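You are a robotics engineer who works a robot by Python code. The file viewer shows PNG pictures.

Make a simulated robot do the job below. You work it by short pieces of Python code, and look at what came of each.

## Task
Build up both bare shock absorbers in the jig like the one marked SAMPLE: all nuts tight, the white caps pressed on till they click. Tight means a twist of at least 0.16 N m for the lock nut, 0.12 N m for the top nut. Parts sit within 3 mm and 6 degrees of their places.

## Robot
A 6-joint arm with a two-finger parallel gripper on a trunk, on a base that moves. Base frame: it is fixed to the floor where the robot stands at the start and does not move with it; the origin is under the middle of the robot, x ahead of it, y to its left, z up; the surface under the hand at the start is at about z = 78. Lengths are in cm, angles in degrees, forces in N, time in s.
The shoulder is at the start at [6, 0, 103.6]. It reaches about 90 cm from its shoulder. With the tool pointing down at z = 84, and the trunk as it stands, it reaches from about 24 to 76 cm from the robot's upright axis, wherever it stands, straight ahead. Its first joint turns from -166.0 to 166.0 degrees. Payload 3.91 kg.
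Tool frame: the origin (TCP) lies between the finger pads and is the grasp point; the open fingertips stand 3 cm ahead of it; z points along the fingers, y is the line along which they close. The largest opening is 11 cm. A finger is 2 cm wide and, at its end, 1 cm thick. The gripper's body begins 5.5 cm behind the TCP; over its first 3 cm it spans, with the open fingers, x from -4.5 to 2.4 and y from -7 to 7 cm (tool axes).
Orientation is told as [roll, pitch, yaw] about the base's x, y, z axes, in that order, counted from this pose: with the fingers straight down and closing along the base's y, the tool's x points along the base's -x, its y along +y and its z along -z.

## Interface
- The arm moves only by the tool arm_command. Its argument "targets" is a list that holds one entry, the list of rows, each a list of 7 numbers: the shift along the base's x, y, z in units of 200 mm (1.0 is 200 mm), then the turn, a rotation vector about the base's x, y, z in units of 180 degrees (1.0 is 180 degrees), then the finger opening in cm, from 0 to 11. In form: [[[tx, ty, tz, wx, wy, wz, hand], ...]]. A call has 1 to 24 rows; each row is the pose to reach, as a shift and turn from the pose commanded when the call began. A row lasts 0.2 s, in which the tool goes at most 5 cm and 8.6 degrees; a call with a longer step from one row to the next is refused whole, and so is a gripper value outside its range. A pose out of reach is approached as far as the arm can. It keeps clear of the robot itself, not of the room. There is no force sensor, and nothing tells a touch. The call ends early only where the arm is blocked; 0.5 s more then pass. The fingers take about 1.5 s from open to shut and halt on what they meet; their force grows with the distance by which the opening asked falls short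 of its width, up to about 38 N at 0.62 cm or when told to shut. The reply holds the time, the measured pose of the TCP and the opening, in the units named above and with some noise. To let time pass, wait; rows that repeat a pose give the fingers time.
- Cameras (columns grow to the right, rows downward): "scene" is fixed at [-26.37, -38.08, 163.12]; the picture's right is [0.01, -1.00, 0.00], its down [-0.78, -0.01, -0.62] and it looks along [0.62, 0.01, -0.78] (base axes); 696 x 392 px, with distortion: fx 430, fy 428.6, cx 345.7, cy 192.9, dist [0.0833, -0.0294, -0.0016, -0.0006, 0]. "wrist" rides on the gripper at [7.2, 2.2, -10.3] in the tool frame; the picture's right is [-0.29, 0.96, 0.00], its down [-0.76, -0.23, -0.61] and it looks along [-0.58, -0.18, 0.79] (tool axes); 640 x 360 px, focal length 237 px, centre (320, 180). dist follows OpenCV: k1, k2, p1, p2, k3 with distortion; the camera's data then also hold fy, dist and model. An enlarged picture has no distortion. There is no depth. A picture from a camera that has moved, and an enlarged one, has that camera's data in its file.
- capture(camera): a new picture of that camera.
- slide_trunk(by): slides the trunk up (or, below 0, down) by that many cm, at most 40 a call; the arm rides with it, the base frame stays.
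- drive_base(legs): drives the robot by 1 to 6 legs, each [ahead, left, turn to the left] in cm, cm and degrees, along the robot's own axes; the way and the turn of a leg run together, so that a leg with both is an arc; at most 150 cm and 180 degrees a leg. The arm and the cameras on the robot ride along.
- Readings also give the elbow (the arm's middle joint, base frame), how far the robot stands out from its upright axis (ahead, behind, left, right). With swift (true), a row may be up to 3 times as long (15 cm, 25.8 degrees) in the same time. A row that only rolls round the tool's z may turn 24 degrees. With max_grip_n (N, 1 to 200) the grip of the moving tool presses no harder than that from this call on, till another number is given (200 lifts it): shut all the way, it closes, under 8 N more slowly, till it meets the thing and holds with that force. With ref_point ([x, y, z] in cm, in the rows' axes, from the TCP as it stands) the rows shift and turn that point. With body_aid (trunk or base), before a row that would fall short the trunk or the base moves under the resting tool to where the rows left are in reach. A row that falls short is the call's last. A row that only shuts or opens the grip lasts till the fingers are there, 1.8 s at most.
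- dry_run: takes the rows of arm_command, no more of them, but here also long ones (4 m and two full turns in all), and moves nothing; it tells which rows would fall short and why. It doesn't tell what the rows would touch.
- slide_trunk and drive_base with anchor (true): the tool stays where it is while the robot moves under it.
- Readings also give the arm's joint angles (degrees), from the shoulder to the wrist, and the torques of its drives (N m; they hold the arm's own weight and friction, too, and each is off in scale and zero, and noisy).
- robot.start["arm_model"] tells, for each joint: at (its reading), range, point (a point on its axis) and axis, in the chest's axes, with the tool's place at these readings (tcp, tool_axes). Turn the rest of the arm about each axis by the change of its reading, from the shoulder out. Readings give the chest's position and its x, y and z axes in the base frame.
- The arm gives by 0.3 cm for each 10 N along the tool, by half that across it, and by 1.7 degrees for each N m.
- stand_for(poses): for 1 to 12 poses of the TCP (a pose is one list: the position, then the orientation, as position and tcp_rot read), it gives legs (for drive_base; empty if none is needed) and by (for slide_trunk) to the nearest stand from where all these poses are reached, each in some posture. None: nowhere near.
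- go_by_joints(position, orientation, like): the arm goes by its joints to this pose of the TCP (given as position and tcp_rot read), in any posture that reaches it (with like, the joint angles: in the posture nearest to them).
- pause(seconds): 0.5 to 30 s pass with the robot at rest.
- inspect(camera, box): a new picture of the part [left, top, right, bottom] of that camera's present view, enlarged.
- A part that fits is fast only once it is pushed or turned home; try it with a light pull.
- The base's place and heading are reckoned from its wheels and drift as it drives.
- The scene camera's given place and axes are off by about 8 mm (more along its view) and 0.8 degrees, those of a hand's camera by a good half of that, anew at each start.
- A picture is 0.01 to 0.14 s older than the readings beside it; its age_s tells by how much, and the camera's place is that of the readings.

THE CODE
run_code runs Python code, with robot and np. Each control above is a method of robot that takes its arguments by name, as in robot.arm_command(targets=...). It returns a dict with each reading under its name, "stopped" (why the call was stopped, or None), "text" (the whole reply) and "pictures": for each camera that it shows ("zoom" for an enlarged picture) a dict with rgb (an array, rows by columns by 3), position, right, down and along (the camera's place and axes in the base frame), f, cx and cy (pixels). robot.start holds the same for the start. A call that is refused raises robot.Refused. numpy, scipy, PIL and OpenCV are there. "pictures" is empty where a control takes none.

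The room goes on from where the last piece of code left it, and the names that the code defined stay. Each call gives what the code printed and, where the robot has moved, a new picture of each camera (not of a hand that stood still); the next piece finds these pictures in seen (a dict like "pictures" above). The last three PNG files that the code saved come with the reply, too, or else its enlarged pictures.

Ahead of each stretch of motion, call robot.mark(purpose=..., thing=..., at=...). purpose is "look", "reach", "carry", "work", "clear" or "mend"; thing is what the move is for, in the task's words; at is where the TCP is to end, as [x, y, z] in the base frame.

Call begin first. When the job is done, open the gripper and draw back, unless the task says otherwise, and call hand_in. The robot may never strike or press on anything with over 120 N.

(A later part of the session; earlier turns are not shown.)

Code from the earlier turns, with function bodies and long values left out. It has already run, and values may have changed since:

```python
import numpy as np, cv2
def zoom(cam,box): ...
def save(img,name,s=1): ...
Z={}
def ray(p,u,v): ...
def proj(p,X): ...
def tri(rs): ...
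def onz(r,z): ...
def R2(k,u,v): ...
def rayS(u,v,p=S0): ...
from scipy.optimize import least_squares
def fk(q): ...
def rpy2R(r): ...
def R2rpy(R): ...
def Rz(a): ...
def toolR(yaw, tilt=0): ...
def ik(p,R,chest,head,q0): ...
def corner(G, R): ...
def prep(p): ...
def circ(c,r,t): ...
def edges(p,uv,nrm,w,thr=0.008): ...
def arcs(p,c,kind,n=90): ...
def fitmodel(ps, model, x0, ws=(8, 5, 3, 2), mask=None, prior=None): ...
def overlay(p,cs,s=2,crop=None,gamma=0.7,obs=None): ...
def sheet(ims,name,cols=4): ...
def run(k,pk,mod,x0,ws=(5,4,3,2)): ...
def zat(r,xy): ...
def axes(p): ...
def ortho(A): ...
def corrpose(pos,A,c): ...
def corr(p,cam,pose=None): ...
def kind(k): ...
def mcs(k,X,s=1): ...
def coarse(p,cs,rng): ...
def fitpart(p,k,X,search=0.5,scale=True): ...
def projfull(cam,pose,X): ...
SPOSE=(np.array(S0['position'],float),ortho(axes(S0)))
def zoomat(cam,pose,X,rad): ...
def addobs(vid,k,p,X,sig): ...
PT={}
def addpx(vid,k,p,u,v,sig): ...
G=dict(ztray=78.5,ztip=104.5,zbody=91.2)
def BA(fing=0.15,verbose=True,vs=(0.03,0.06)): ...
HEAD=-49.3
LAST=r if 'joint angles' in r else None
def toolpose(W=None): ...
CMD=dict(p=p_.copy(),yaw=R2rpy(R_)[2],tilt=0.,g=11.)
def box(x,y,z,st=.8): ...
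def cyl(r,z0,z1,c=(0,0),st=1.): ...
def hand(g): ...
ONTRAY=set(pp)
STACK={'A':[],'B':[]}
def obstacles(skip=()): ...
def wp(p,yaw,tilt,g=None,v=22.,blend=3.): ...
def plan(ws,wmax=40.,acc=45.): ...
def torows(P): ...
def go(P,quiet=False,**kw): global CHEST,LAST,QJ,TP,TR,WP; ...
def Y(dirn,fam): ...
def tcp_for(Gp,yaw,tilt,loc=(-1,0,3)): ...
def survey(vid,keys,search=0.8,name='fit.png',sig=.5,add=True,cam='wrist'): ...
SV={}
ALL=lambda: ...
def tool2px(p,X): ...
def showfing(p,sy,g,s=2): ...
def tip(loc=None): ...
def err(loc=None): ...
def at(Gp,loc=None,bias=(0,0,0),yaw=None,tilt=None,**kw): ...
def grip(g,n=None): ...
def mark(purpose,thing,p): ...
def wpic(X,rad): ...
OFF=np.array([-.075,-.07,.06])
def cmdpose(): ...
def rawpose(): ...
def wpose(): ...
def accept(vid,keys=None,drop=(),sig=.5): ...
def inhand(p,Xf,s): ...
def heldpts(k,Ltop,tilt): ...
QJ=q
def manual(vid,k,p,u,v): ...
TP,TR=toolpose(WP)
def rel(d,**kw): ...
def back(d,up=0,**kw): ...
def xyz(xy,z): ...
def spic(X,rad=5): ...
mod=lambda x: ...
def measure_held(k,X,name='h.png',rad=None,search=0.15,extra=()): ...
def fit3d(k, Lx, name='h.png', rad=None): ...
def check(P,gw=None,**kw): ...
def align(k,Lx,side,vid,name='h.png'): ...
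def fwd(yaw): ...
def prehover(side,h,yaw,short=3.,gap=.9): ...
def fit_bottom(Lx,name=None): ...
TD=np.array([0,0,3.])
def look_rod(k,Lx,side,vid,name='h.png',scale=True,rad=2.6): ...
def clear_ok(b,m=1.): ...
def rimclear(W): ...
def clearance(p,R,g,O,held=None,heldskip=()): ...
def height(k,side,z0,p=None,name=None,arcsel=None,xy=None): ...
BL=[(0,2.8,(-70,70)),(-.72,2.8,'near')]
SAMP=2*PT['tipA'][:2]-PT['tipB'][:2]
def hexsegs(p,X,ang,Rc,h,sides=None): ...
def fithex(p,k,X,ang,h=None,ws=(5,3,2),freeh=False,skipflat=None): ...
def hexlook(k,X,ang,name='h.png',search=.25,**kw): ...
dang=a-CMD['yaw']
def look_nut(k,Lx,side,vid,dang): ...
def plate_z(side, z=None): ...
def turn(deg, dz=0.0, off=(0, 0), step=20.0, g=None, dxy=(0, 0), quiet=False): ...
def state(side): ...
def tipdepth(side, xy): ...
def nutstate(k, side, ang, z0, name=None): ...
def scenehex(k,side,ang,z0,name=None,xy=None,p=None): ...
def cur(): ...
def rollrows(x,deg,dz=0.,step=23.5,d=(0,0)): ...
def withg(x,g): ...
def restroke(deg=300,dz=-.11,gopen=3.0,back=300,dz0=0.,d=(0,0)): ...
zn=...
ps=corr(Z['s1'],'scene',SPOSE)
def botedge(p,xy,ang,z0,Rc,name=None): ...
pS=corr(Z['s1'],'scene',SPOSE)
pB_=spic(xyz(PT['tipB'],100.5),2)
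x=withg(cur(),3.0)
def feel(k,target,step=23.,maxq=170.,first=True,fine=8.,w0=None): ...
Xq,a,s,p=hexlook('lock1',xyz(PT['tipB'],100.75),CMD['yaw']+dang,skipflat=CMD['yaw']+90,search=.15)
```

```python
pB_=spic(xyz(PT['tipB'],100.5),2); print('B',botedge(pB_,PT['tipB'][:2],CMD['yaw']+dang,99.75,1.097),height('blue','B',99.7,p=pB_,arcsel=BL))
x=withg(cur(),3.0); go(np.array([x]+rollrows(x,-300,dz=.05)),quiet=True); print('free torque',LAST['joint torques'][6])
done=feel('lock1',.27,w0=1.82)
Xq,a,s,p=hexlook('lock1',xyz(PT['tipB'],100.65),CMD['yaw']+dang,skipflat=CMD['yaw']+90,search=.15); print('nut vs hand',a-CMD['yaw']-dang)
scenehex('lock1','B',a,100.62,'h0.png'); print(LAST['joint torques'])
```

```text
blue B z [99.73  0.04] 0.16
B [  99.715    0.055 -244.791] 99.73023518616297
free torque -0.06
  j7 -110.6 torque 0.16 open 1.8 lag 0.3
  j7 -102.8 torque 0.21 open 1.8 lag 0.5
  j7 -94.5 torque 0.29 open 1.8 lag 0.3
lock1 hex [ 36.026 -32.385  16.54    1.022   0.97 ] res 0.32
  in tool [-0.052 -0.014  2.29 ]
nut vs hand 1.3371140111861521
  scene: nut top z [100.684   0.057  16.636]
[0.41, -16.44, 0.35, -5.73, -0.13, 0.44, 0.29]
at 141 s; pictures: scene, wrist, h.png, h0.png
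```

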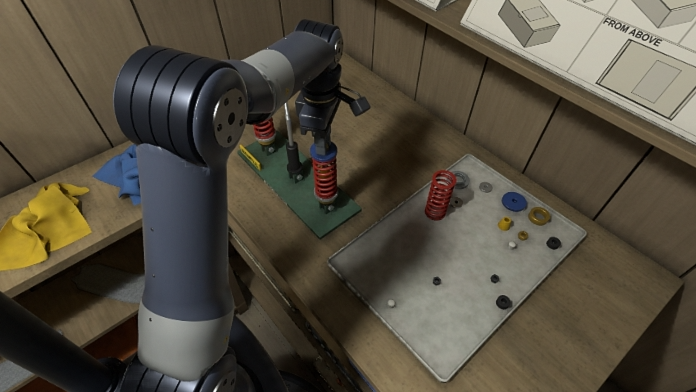

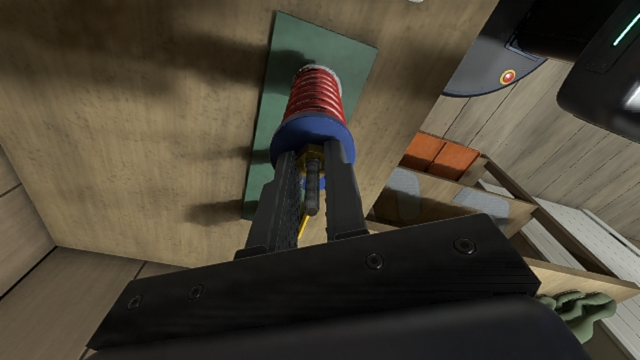

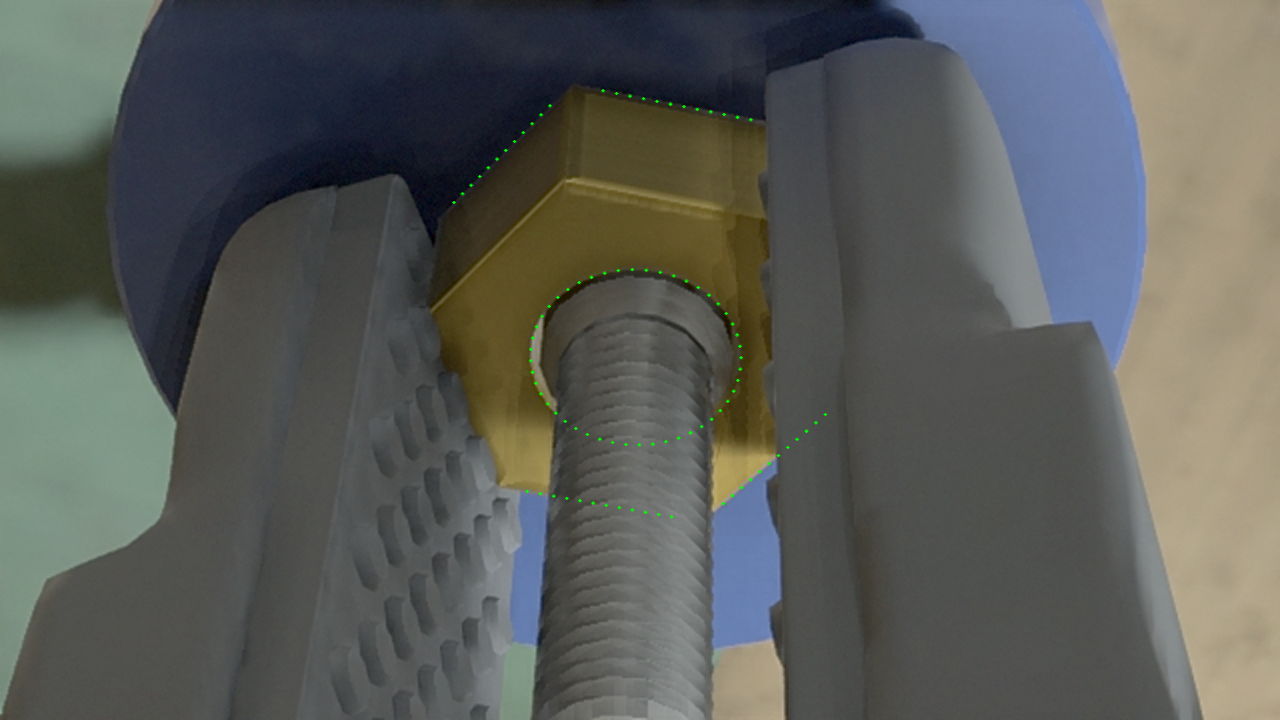

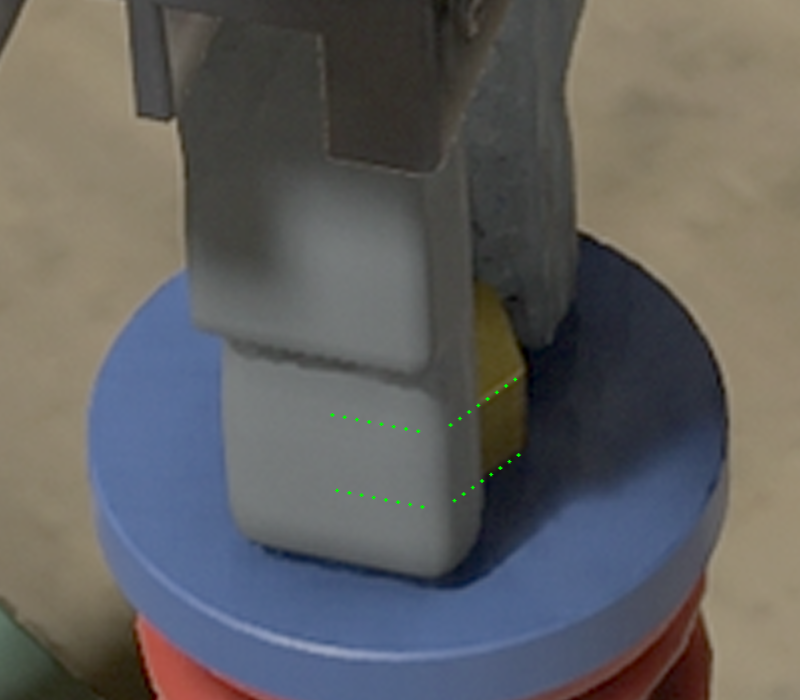

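```python
mark('clear','gold lock nut',CMD['p']+[0,0,6])
grip(3.2); STACK['B']=[(2.8,99.72),(1.1,100.7)]; ZLOCK=100.68
y5=48.; g1=xyz(PT['bush1'],G['ztray']+.25); y0=CMD['yaw']
ws=[rel([0,0,2.2],blend=1.5),rel(np.array([0,0,2.8])+5*fwd(y0),g=4,blend=3),at(g1+[2,3.5,9],TD,yaw=y5+3,g=4.2,blend=6),at(g1+[0,0,3.2],TD,yaw=y5,bias=OFF,v=15)]
P=plan(ws); ok,b=check(P,show=6)
if ok and clear_ok(b,.3):
    mark('reach','black bush',g1+[0,0,3]); go(P)
    survey('v25',['bush1','nut2'],search=.3)
    pB_=spic(xyz(PT['tipB'],100.5),2); save(((pB_['rgb']/255.)**.7*255).astype(np.uint8),'h2.png',2)
```

```text
t 141.2 tcp [ 36.047 -32.383 102.986] err [-0.035 -0.034  0.047] rot err [-0.    0.04 -0.1 ] open 3.2 q [-30.6, 32.9, 0.0, 73.3, -0.1, 73.9, -94.1] tq [-0.96, -16.34, 0.45, -6.66, -0.11, 0.11, -0.05] chest z 103.56
16 rows; ik ok True q end [  17.   60.    0.   59.   -0.   61. -114.] min j4 59.0 min j6 61.0 j7 -114.0 -94.0 max dq 5.0
  clear: [(('fing', 'stackB'), np.float64(0.4)), (('fing', 'rodB'), np.float64(1.0)), (('fing', 'bush1'), np.float64(2.2)), (('fing', 'rim'), np.float64(2.8)), (('fing', 'tray'), np.float64(3.4)), (('fing', 'nut2'), np.float64(3.9))]
t 145.5 tcp [ 12.949 -69.823  85.071] err [-0.129 -0.1    0.125] rot err [ 0.06 -0.08  0.12] open 4.11 q [17.1, 59.4, 0.0, 59.7, 0.1, 60.8, -114.7] tq [-0.72, -21.47, 0.36, -5.58, -0.06, 0.07, 0.02] chest z 103.48
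  bush1 [ 0.027 -0.165  0.   ] 0.989 0.22
  nut2 [0.365 0.098 0.   ] 1.067 0.56
at 146 s; pictures: scene, wrist, fit.png, h2.png
```

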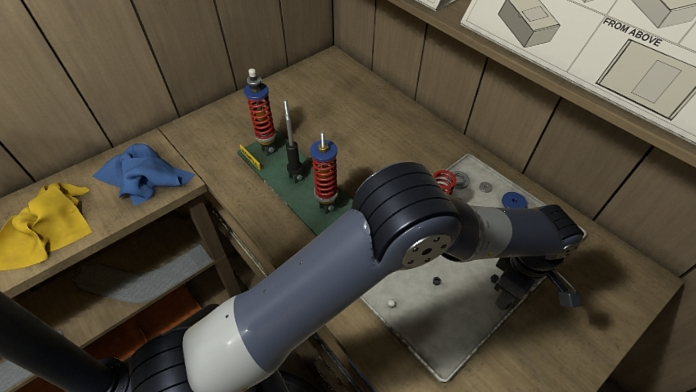

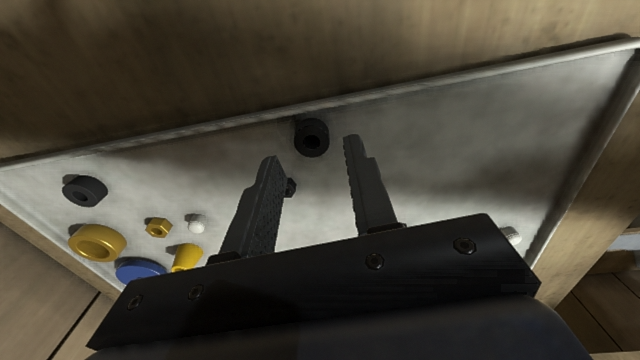

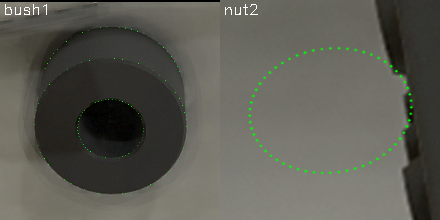

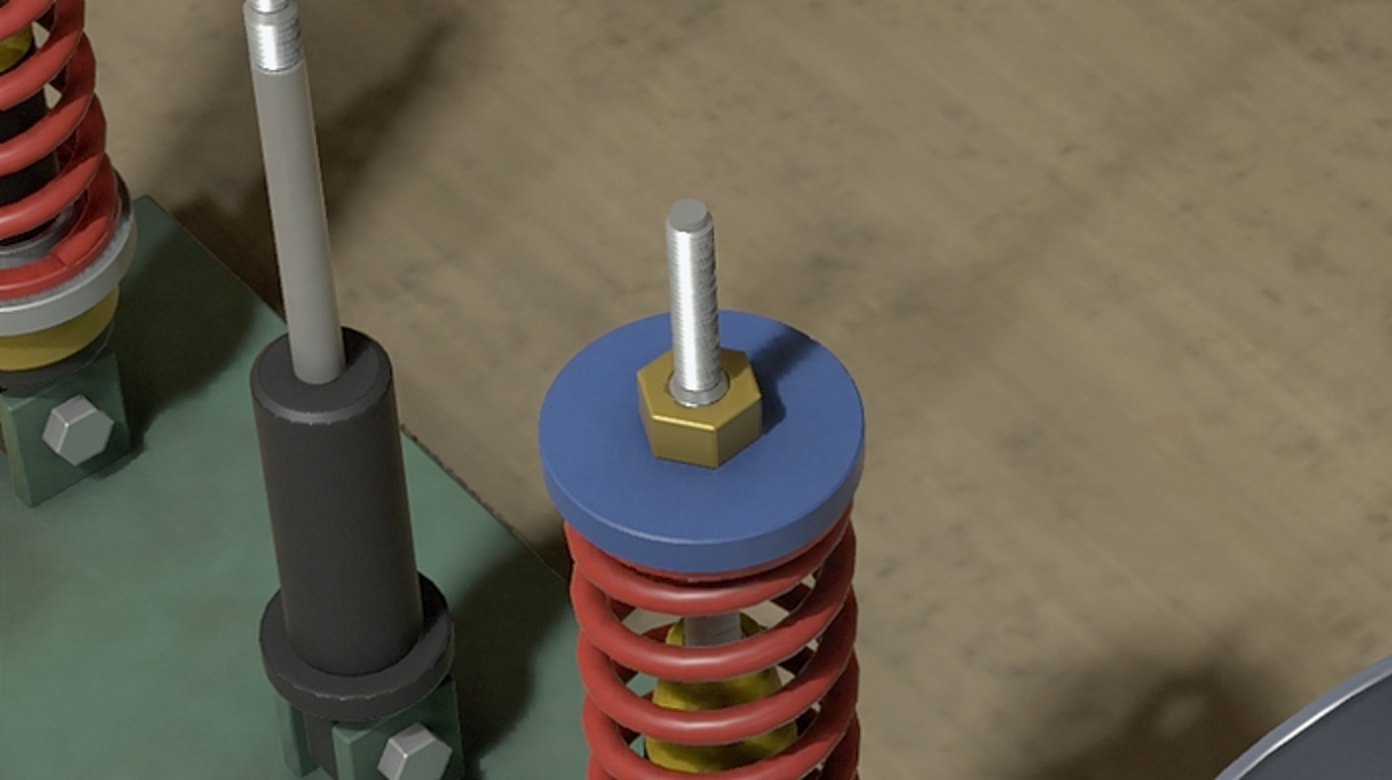

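```python
accept('v25',['bush1']); Xp=SV['v25'][1]['bush1'][1]; g1=xyz(Xp,G['ztray']+.3)
go(plan([at(g1,TD,bias=(err(TD)+OFF)/2,v=7)]),quiet=True)
grip(0,15)
L,X,s,p=measure_held('bush1',Xp,search=.3,name='h0.png')
y6=85.
ph=prehover('B',1.29,y6,short=.6,gap=2.2)
ws=[at(X+[0,0,7],L,yaw=y5+3,v=16,blend=5),at(ph+[-4,-6,1],L,yaw=y6-6,blend=5),at(ph,L,yaw=y6,bias=OFF,v=12)]
P=plan(ws); ok,b=check(P,gw=2.5,skip=['bush1'],held=heldpts('bush1',L,0),show=6)
if ok and clear_ok(b,.9) and abs(LAST['opening']-2.5)<.2 and abs(L[1])<.1:
    mark('carry','black bush',at(xyz(PT['tipB'],ZLOCK+1.3),L,yaw=y6)['p']); go(P); ONTRAY.discard('bush1')
    Xr,Xt=look_rod('bush1',L,'B','v26',rad=2)
```

```text
t 147.8 tcp [ 13.043 -69.938  81.859] err [-0.086 -0.064  0.095] rot err [0.12 0.08 0.1 ] open 2.5 q [17.0, 63.0, 0.0, 58.9, 0.0, 58.3, -114.5] tq [-0.66, -22.06, 0.37, -5.01, -0.07, 0.03, 0.01] chest z 103.48
bush1 held: in tool [0.042 0.02  2.013] world [ 12.997 -69.951  79.846] scale 0.987 res 0.28
17 rows; ik ok True q end [ -31.   30.    0.   65.    0.   85. -103.] min j4 59.0 min j6 58.0 j7 -117.0 -103.0 max dq 5.0
  clear: [(('held', 'tray'), np.float64(0.8)), (('fing', 'rim'), np.float64(0.9)), (('fing', 'tray'), np.float64(1.1)), (('held', 'rodB'), np.float64(2.0)), (('fing', 'rodB'), np.float64(2.4)), (('held', 'nut2'), np.float64(2.9))]
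at 148 s; pictures: scene, wrist, h0.png
```

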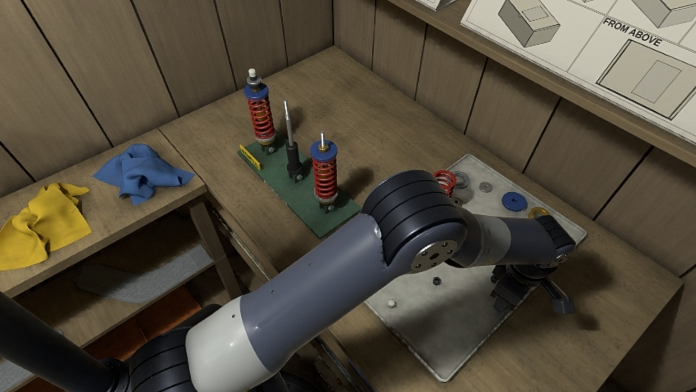

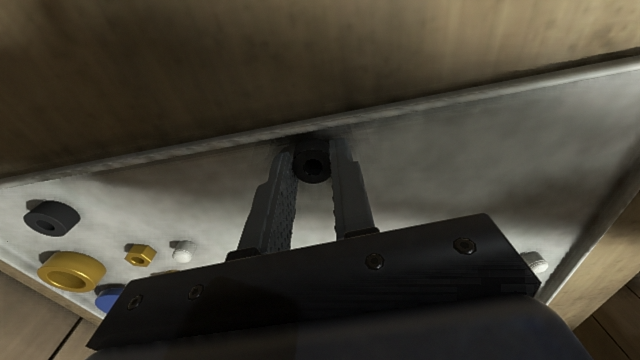

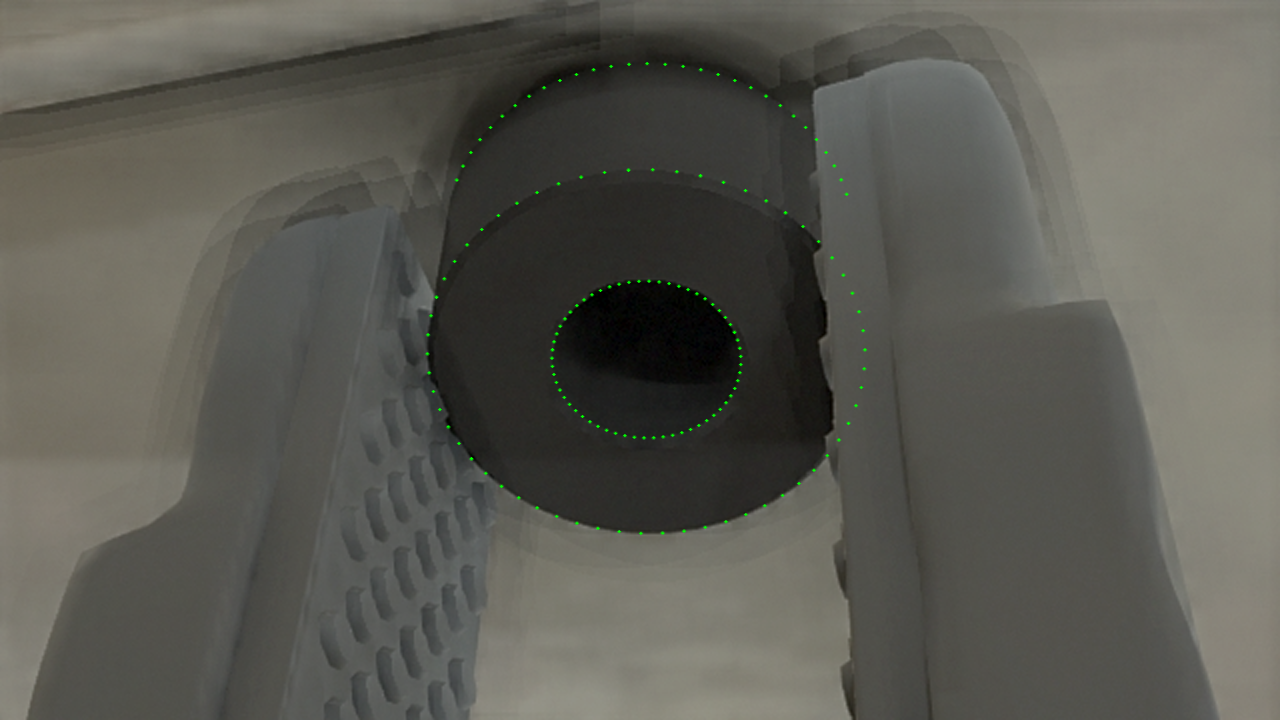

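```python
def clear_ok(b,m=1.): return all(v>m or (k[1] in('tray','rim') and v>.05) for k,v in b.items())
mark('carry','black bush',at(xyz(PT['tipB'],ZLOCK+1.3),L,yaw=y6)['p']); go(P); ONTRAY.discard('bush1')
Xr,Xt=look_rod('bush1',L,'B','v26',rad=2)
```

```text
t 152.2 tcp [ 36.067 -31.685 110.081] err [-0.109 -0.088 -0.005] rot err [-0.09  0.01 -0.1 ] open 2.49 q [-31.4, 29.4, 0.0, 66.0, -0.2, 84.5, -102.6] tq [-0.25, -15.62, 0.39, -6.66, 0.0, 0.0, -0.04] chest z 103.4
  tipB [ 0.091 -0.051  0.   ] 0.983 0.23
held shift [ 0.    -0.001  0.   ] scale 0.987 0.21 tip [ 36.115 -32.356 104.643] tip-held [ 0.073 -0.627 -3.425] by scale [ 0.12  -0.535 -3.637]
at 152 s; pictures: scene, wrist, h.png
```

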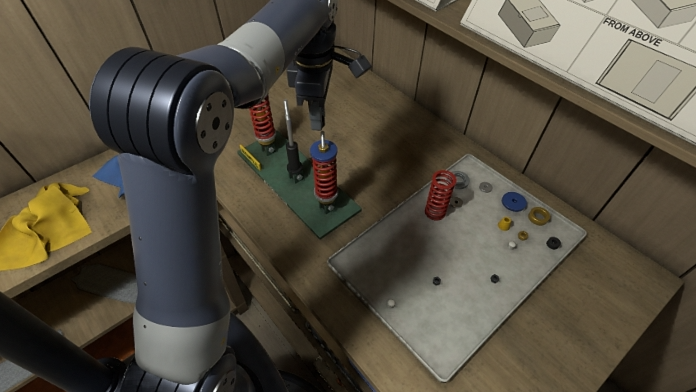

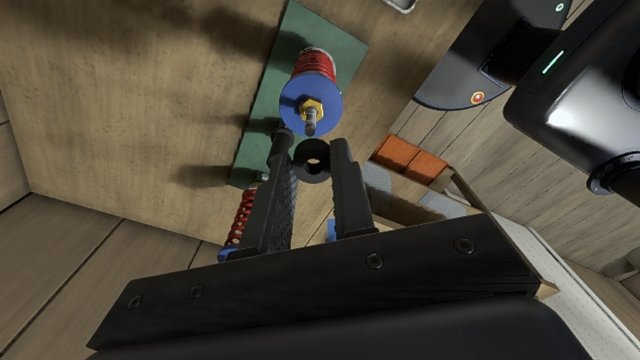

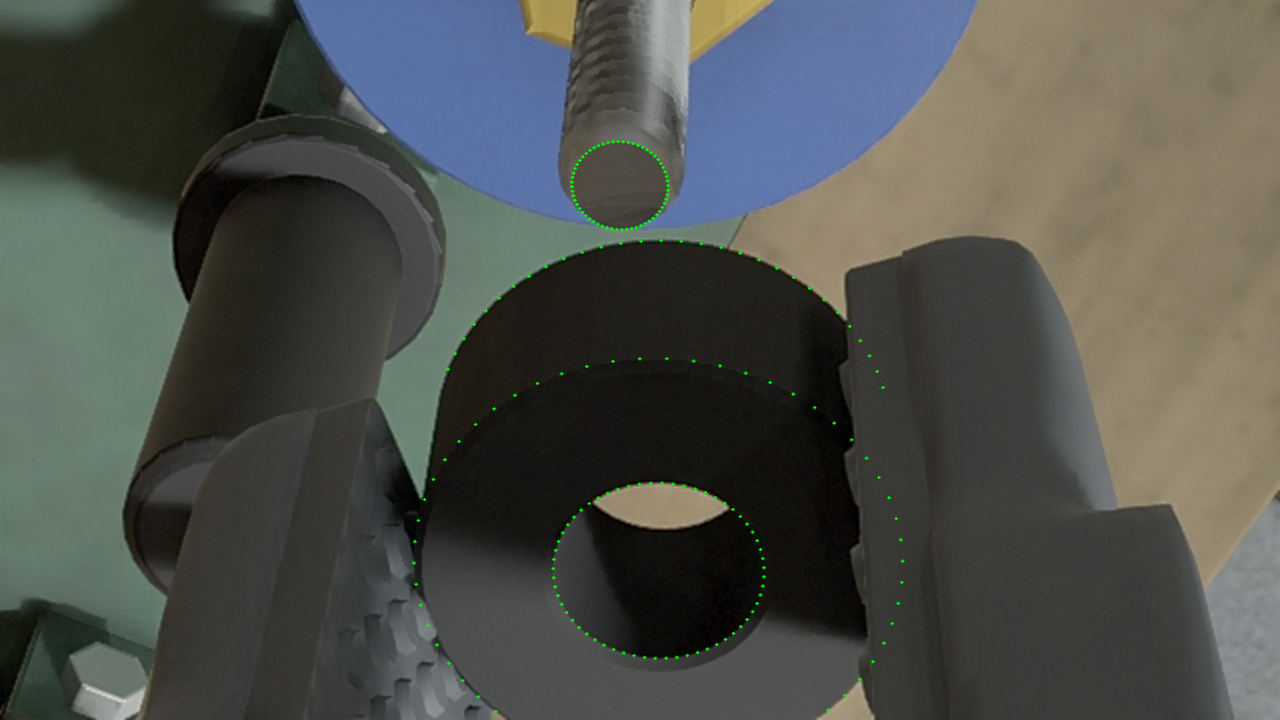

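```python
accept('v26'); d=np.array([.085,-.60]); dz=ZLOCK+1.29+.15-Xr[2]
go(plan([rel([*d,-1.2],v=6,blend=.4),rel([*d,-2.7],v=3,blend=.3),rel([*d,dz+.8],v=5,blend=.2),rel([*d,dz],v=2)]))
Xr,Xt=look_rod('bush1',L,'B','v27',rad=2.4); print(Xr)
```

```text
t 154.5 tcp [ 36.176 -32.271 104.222] err [-0.085 -0.073  0.084] rot err [-0.14 -0.02 -0.1 ] open 2.49 q [-30.8, 32.4, 0.0, 71.8, -0.2, 75.7, -103.2] tq [-0.63, -14.56, 0.41, -6.13, 0.15, -0.06, -0.06] chest z 103.4
  tipB [ 0.028 -0.005  0.   ] 0.983 0.21
held shift [ 0.001 -0.011  0.   ] scale 0.99 0.53 tip [ 36.053 -32.309 104.643] tip-held [-0.101  0.017  2.434] by scale [-0.054  0.123  2.297]
[ 36.154 -32.326 102.209]
at 154 s; pictures: scene, wrist, h.png
```

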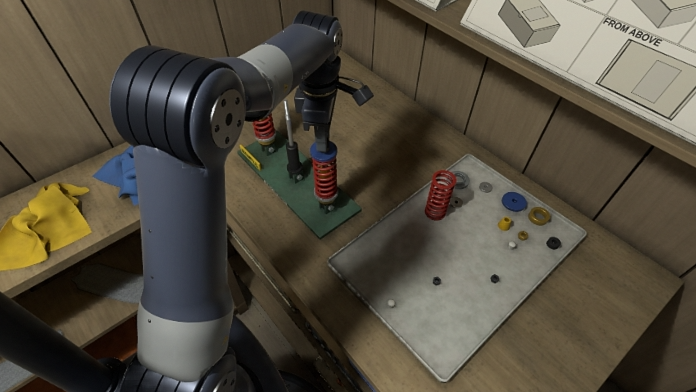

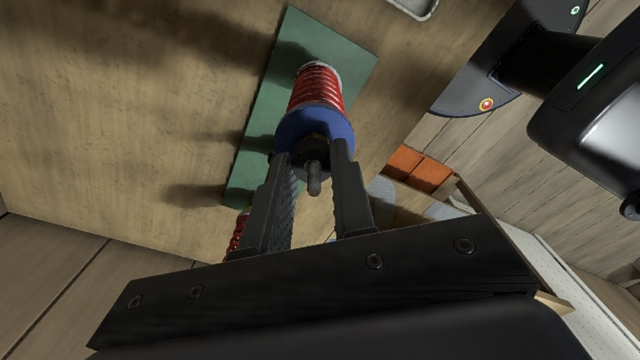

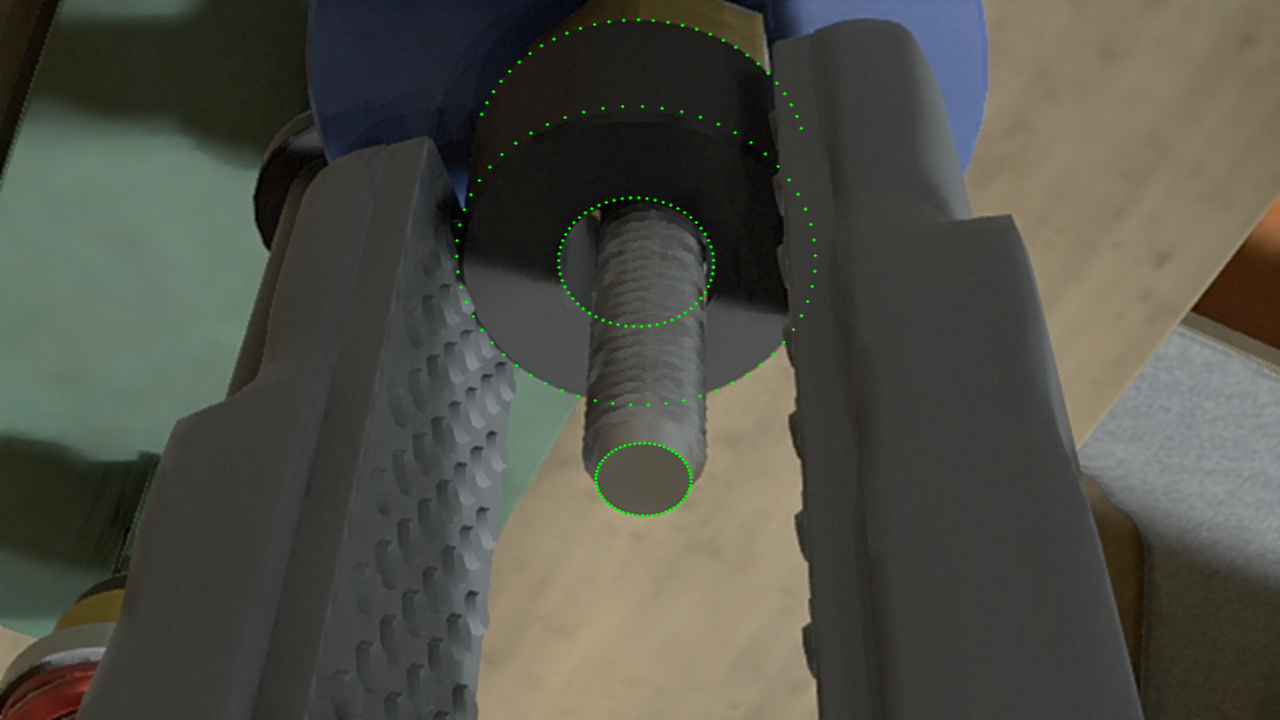

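```python
go(plan([rel([-.09,.06,0],v=1,blend=.02),rel([-.09,.06,-.17],v=1)]))
Xr,Xt=look_rod('bush1',L,'B','v28',rad=2.4); print(Xr)
```

```text
t 155.0 tcp [ 36.04  -32.266 104.034] err [-0.131 -0.129  0.066] rot err [-0.15 -0.03 -0.16] open 2.49 q [-30.9, 32.2, 0.0, 72.2, -0.2, 75.4, -103.1] tq [-1.21, -14.54, 0.38, -5.24, 0.27, 0.0, -0.03] chest z 103.4
  tipB [-0.063 -0.147  0.   ] 0.972 0.22
held shift [0.011 0.008 0.   ] scale 0.999 0.51 tip [ 35.962 -32.452 104.643] tip-held [-0.066 -0.149  2.622] by scale [0.019 0.036 2.381]
[ 36.028 -32.303 102.021]
at 155 s; pictures: scene, wrist, h.png
```

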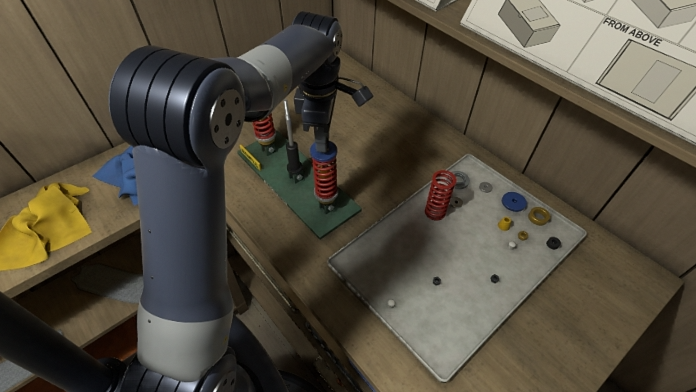

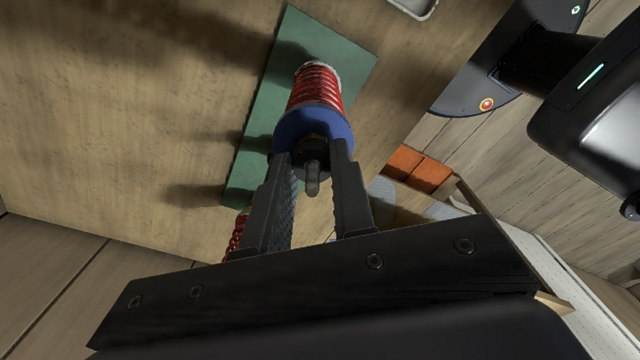

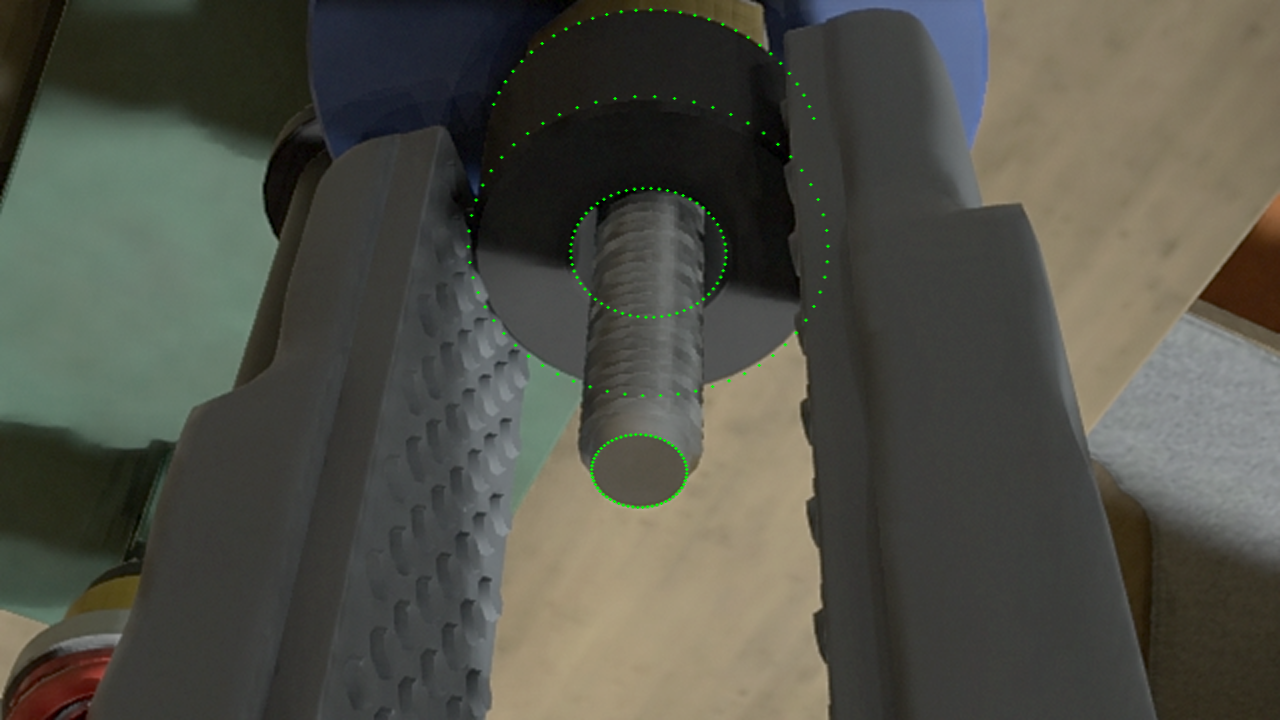

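```python
tipdepth('B',L[:2])
p=wpic(xyz(PT['tipB'],100),3.0)
x,res,_=fitmodel(p,lambda x:[((x[0],x[1],x[2]-.03),2.785,(-100,100))],xyz(PT['tipB'],99.7),ws=(8,5,3,2)); print('plate',x,TR.T@(x-TP))
x2,res,_=fitmodel(p,lambda x:[((x[0],x[1],99.68),2.785,(-100,100))],x[:2],ws=(3,2)); print('plate fixed z',x2)
save(overlay(p,[((x[0],x[1],x[2]-.03),2.785,(-100,100))]+mcs('bush',Xr),2,gamma=.5),'h.png')
ps=spic(xyz(SAMP,102.5),2); save(overlay(ps,[((*SAMP,100.75),1.3,'near'),((*SAMP,102.04),1.6,'near'),((*SAMP,102.43),1.6,'full'),((*SAMP,99.71),2.8,'near')],3,gamma=.55)[100:1000,500:1600],'h2.png')
pb=spic(xyz(PT['tipB'],101),2); save(overlay(pb,[((*PT['tipB'][:2],100.7),1.3,'near'),((*PT['tipB'][:2],102.0),1.3,'full')],3,gamma=.55)[100:1000,500:1600],'h3.png')
```

```text
tipB [-0.063 -0.147  0.   ] 0.971 0.2
  tip in tool [ 0.046  0.009 -0.424] -> TCP z 104.219 cmd z 104.03
plate [ 36.054 -32.388  99.591] [ 0.109 -0.021  4.444]
plate fixed z [ 36.039 -32.422]
at 155 s; pictures: h.png, h2.png, h3.png
```

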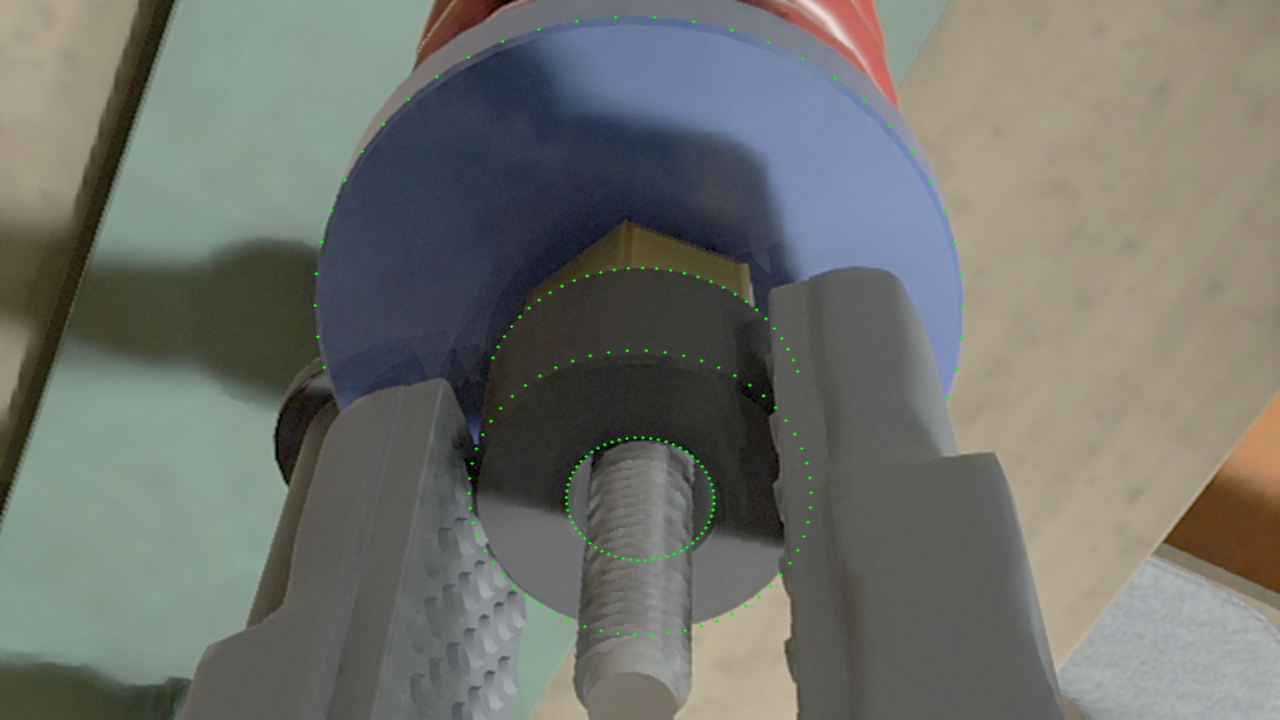

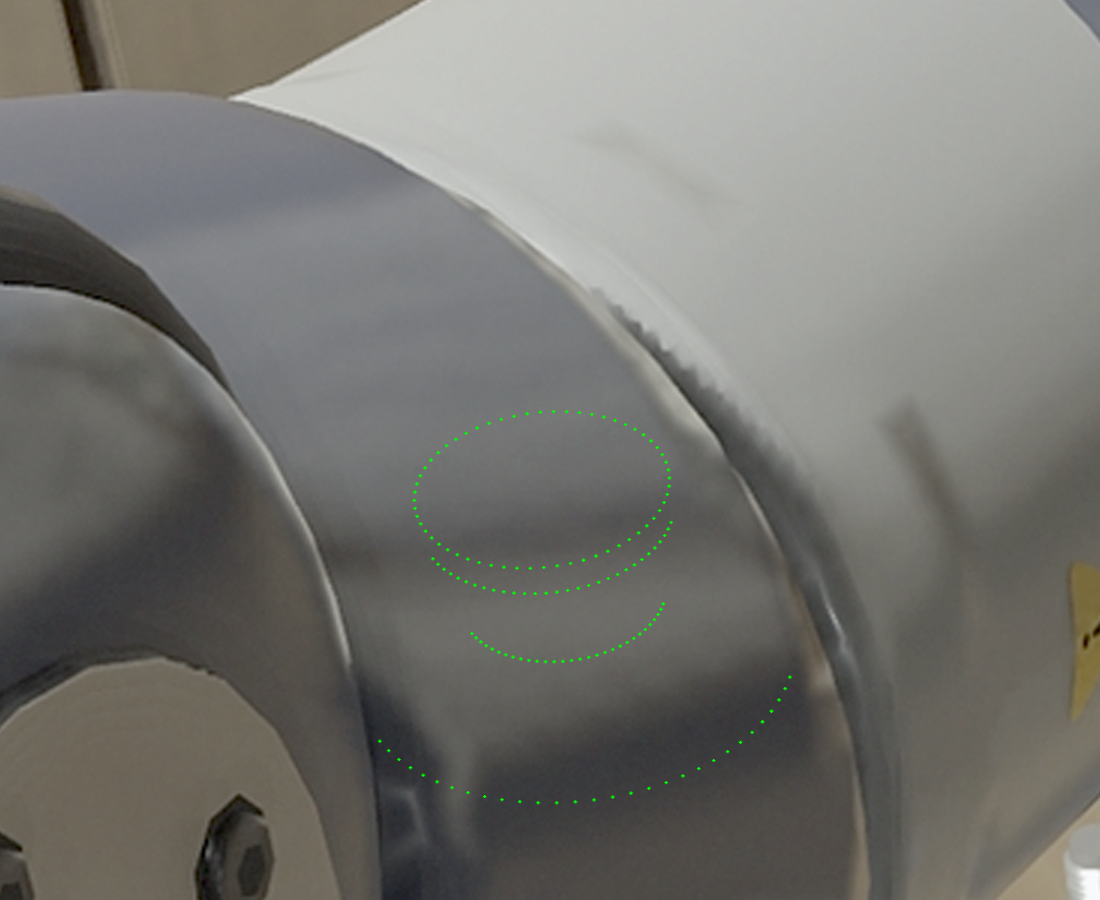

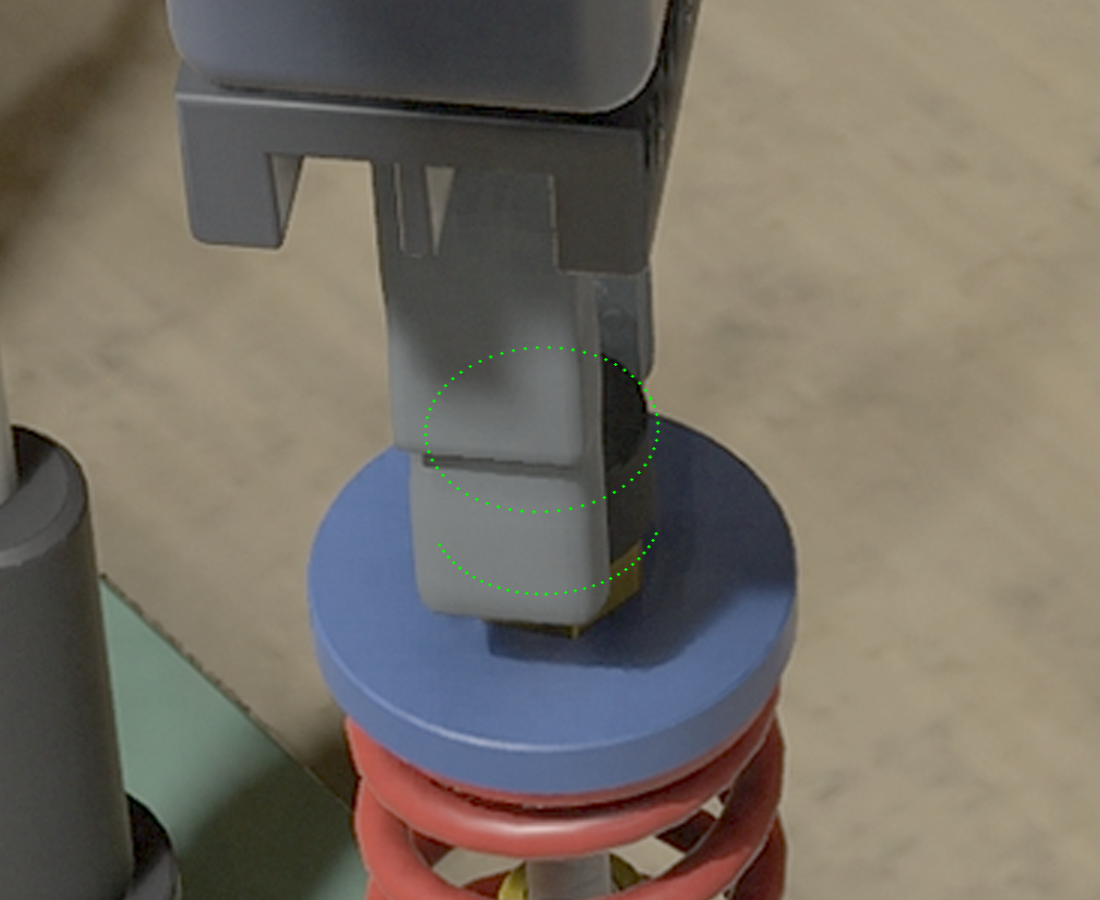

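```python
pS=corr(Z['s1'],'scene',SPOSE); lat=pS['right'][:2]
def arcz(p,xy,z0,r,arc,ws=(4,3,2)):
    x,res,_=fitmodel(p,lambda x:[((*xy,x[0]),r,arc)],[z0],ws=ws); return round(float(x[0]),3)
xyS=SAMP+.0*lat; cs=[]
for nm,z0,r,arc in [('plate bottom',99.0,2.8,(-50,50)),('plate far',99.7,2.8,(110,140)),('bush bottom',100.9,1.29,(-30,50)),('washer bottom',102.2,1.6,(-15,55)),('washer top far',102.55,1.6,(100,150))]:
    z=arcz(pS,xyS,z0,r,arc); print(nm,z); cs.append(((*xyS,z),r,arc))
save(overlay(pS,cs,5,gamma=.5)[0:1000,1100:2000],'h.png')
print('B plate bottom',arcz(pb,PT['tipB'][:2]+.03*lat,99.0,2.8,(-50,50)),'far',arcz(pb,PT['tipB'][:2]+.03*lat,99.7,2.8,(110,140)))
```

```text
plate bottom 98.983
plate far 99.672
bush bottom 100.816
washer bottom 102.225
washer top far 102.618
B plate bottom 98.828 far 99.706
at 155 s; pictures: h.png
```

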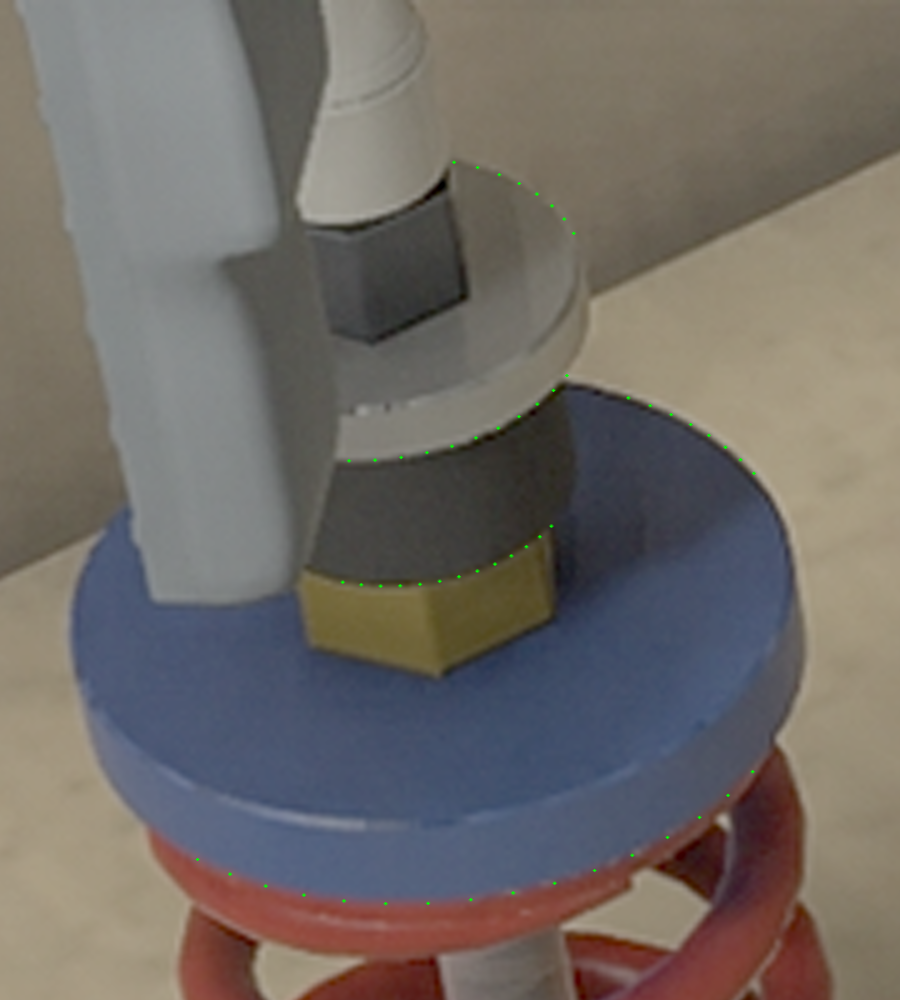

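```python
x=cur(); rows=[x+np.array([0,-.05,0,8,0,0]),x+np.array([0,-.09,-.02,16,0,0]),x+np.array([0,-.09,-.04,22,0,0])]
go(np.array(rows)); tipdepth('B',L[:2])
Xr,Xt=look_rod('bush1',L,'B','v29',rad=2.4)
pb=spic(xyz(PT['tipB'],101),2); save(overlay(pb,[((*PT['tipB'][:2],100.7),1.3,'near'),((*PT['tipB'][:2],102.0),1.3,'full')],3,gamma=.55)[100:1000,500:1600],'h3.png')
```

```text
t 156.0 tcp [ 36.046 -32.341 104.032] err [-0.125 -0.114  0.104] rot err [-0.05 -0.08  0.12] open 2.45 q [-30.7, 32.2, 0.0, 72.2, 0.0, 75.3, -125.7] tq [-0.55, -14.1, 0.34, -4.71, 0.17, 0.0, -0.06] chest z 103.4
  tipB [ 0.005 -0.115  0.   ] 0.984 0.17
  tip in tool [ 0.039  0.027 -0.573] -> TCP z 104.07 cmd z 103.99
  tipB [ 0.005 -0.115  0.   ] 0.985 0.19
held shift [0.003 0.014 0.   ] scale 0.99 0.32 tip [ 36.029 -32.419 104.643] tip-held [-0.016 -0.044  2.624] by scale [-0.012  0.056  2.507]
at 156 s; pictures: scene, wrist, h.png, h3.png
```

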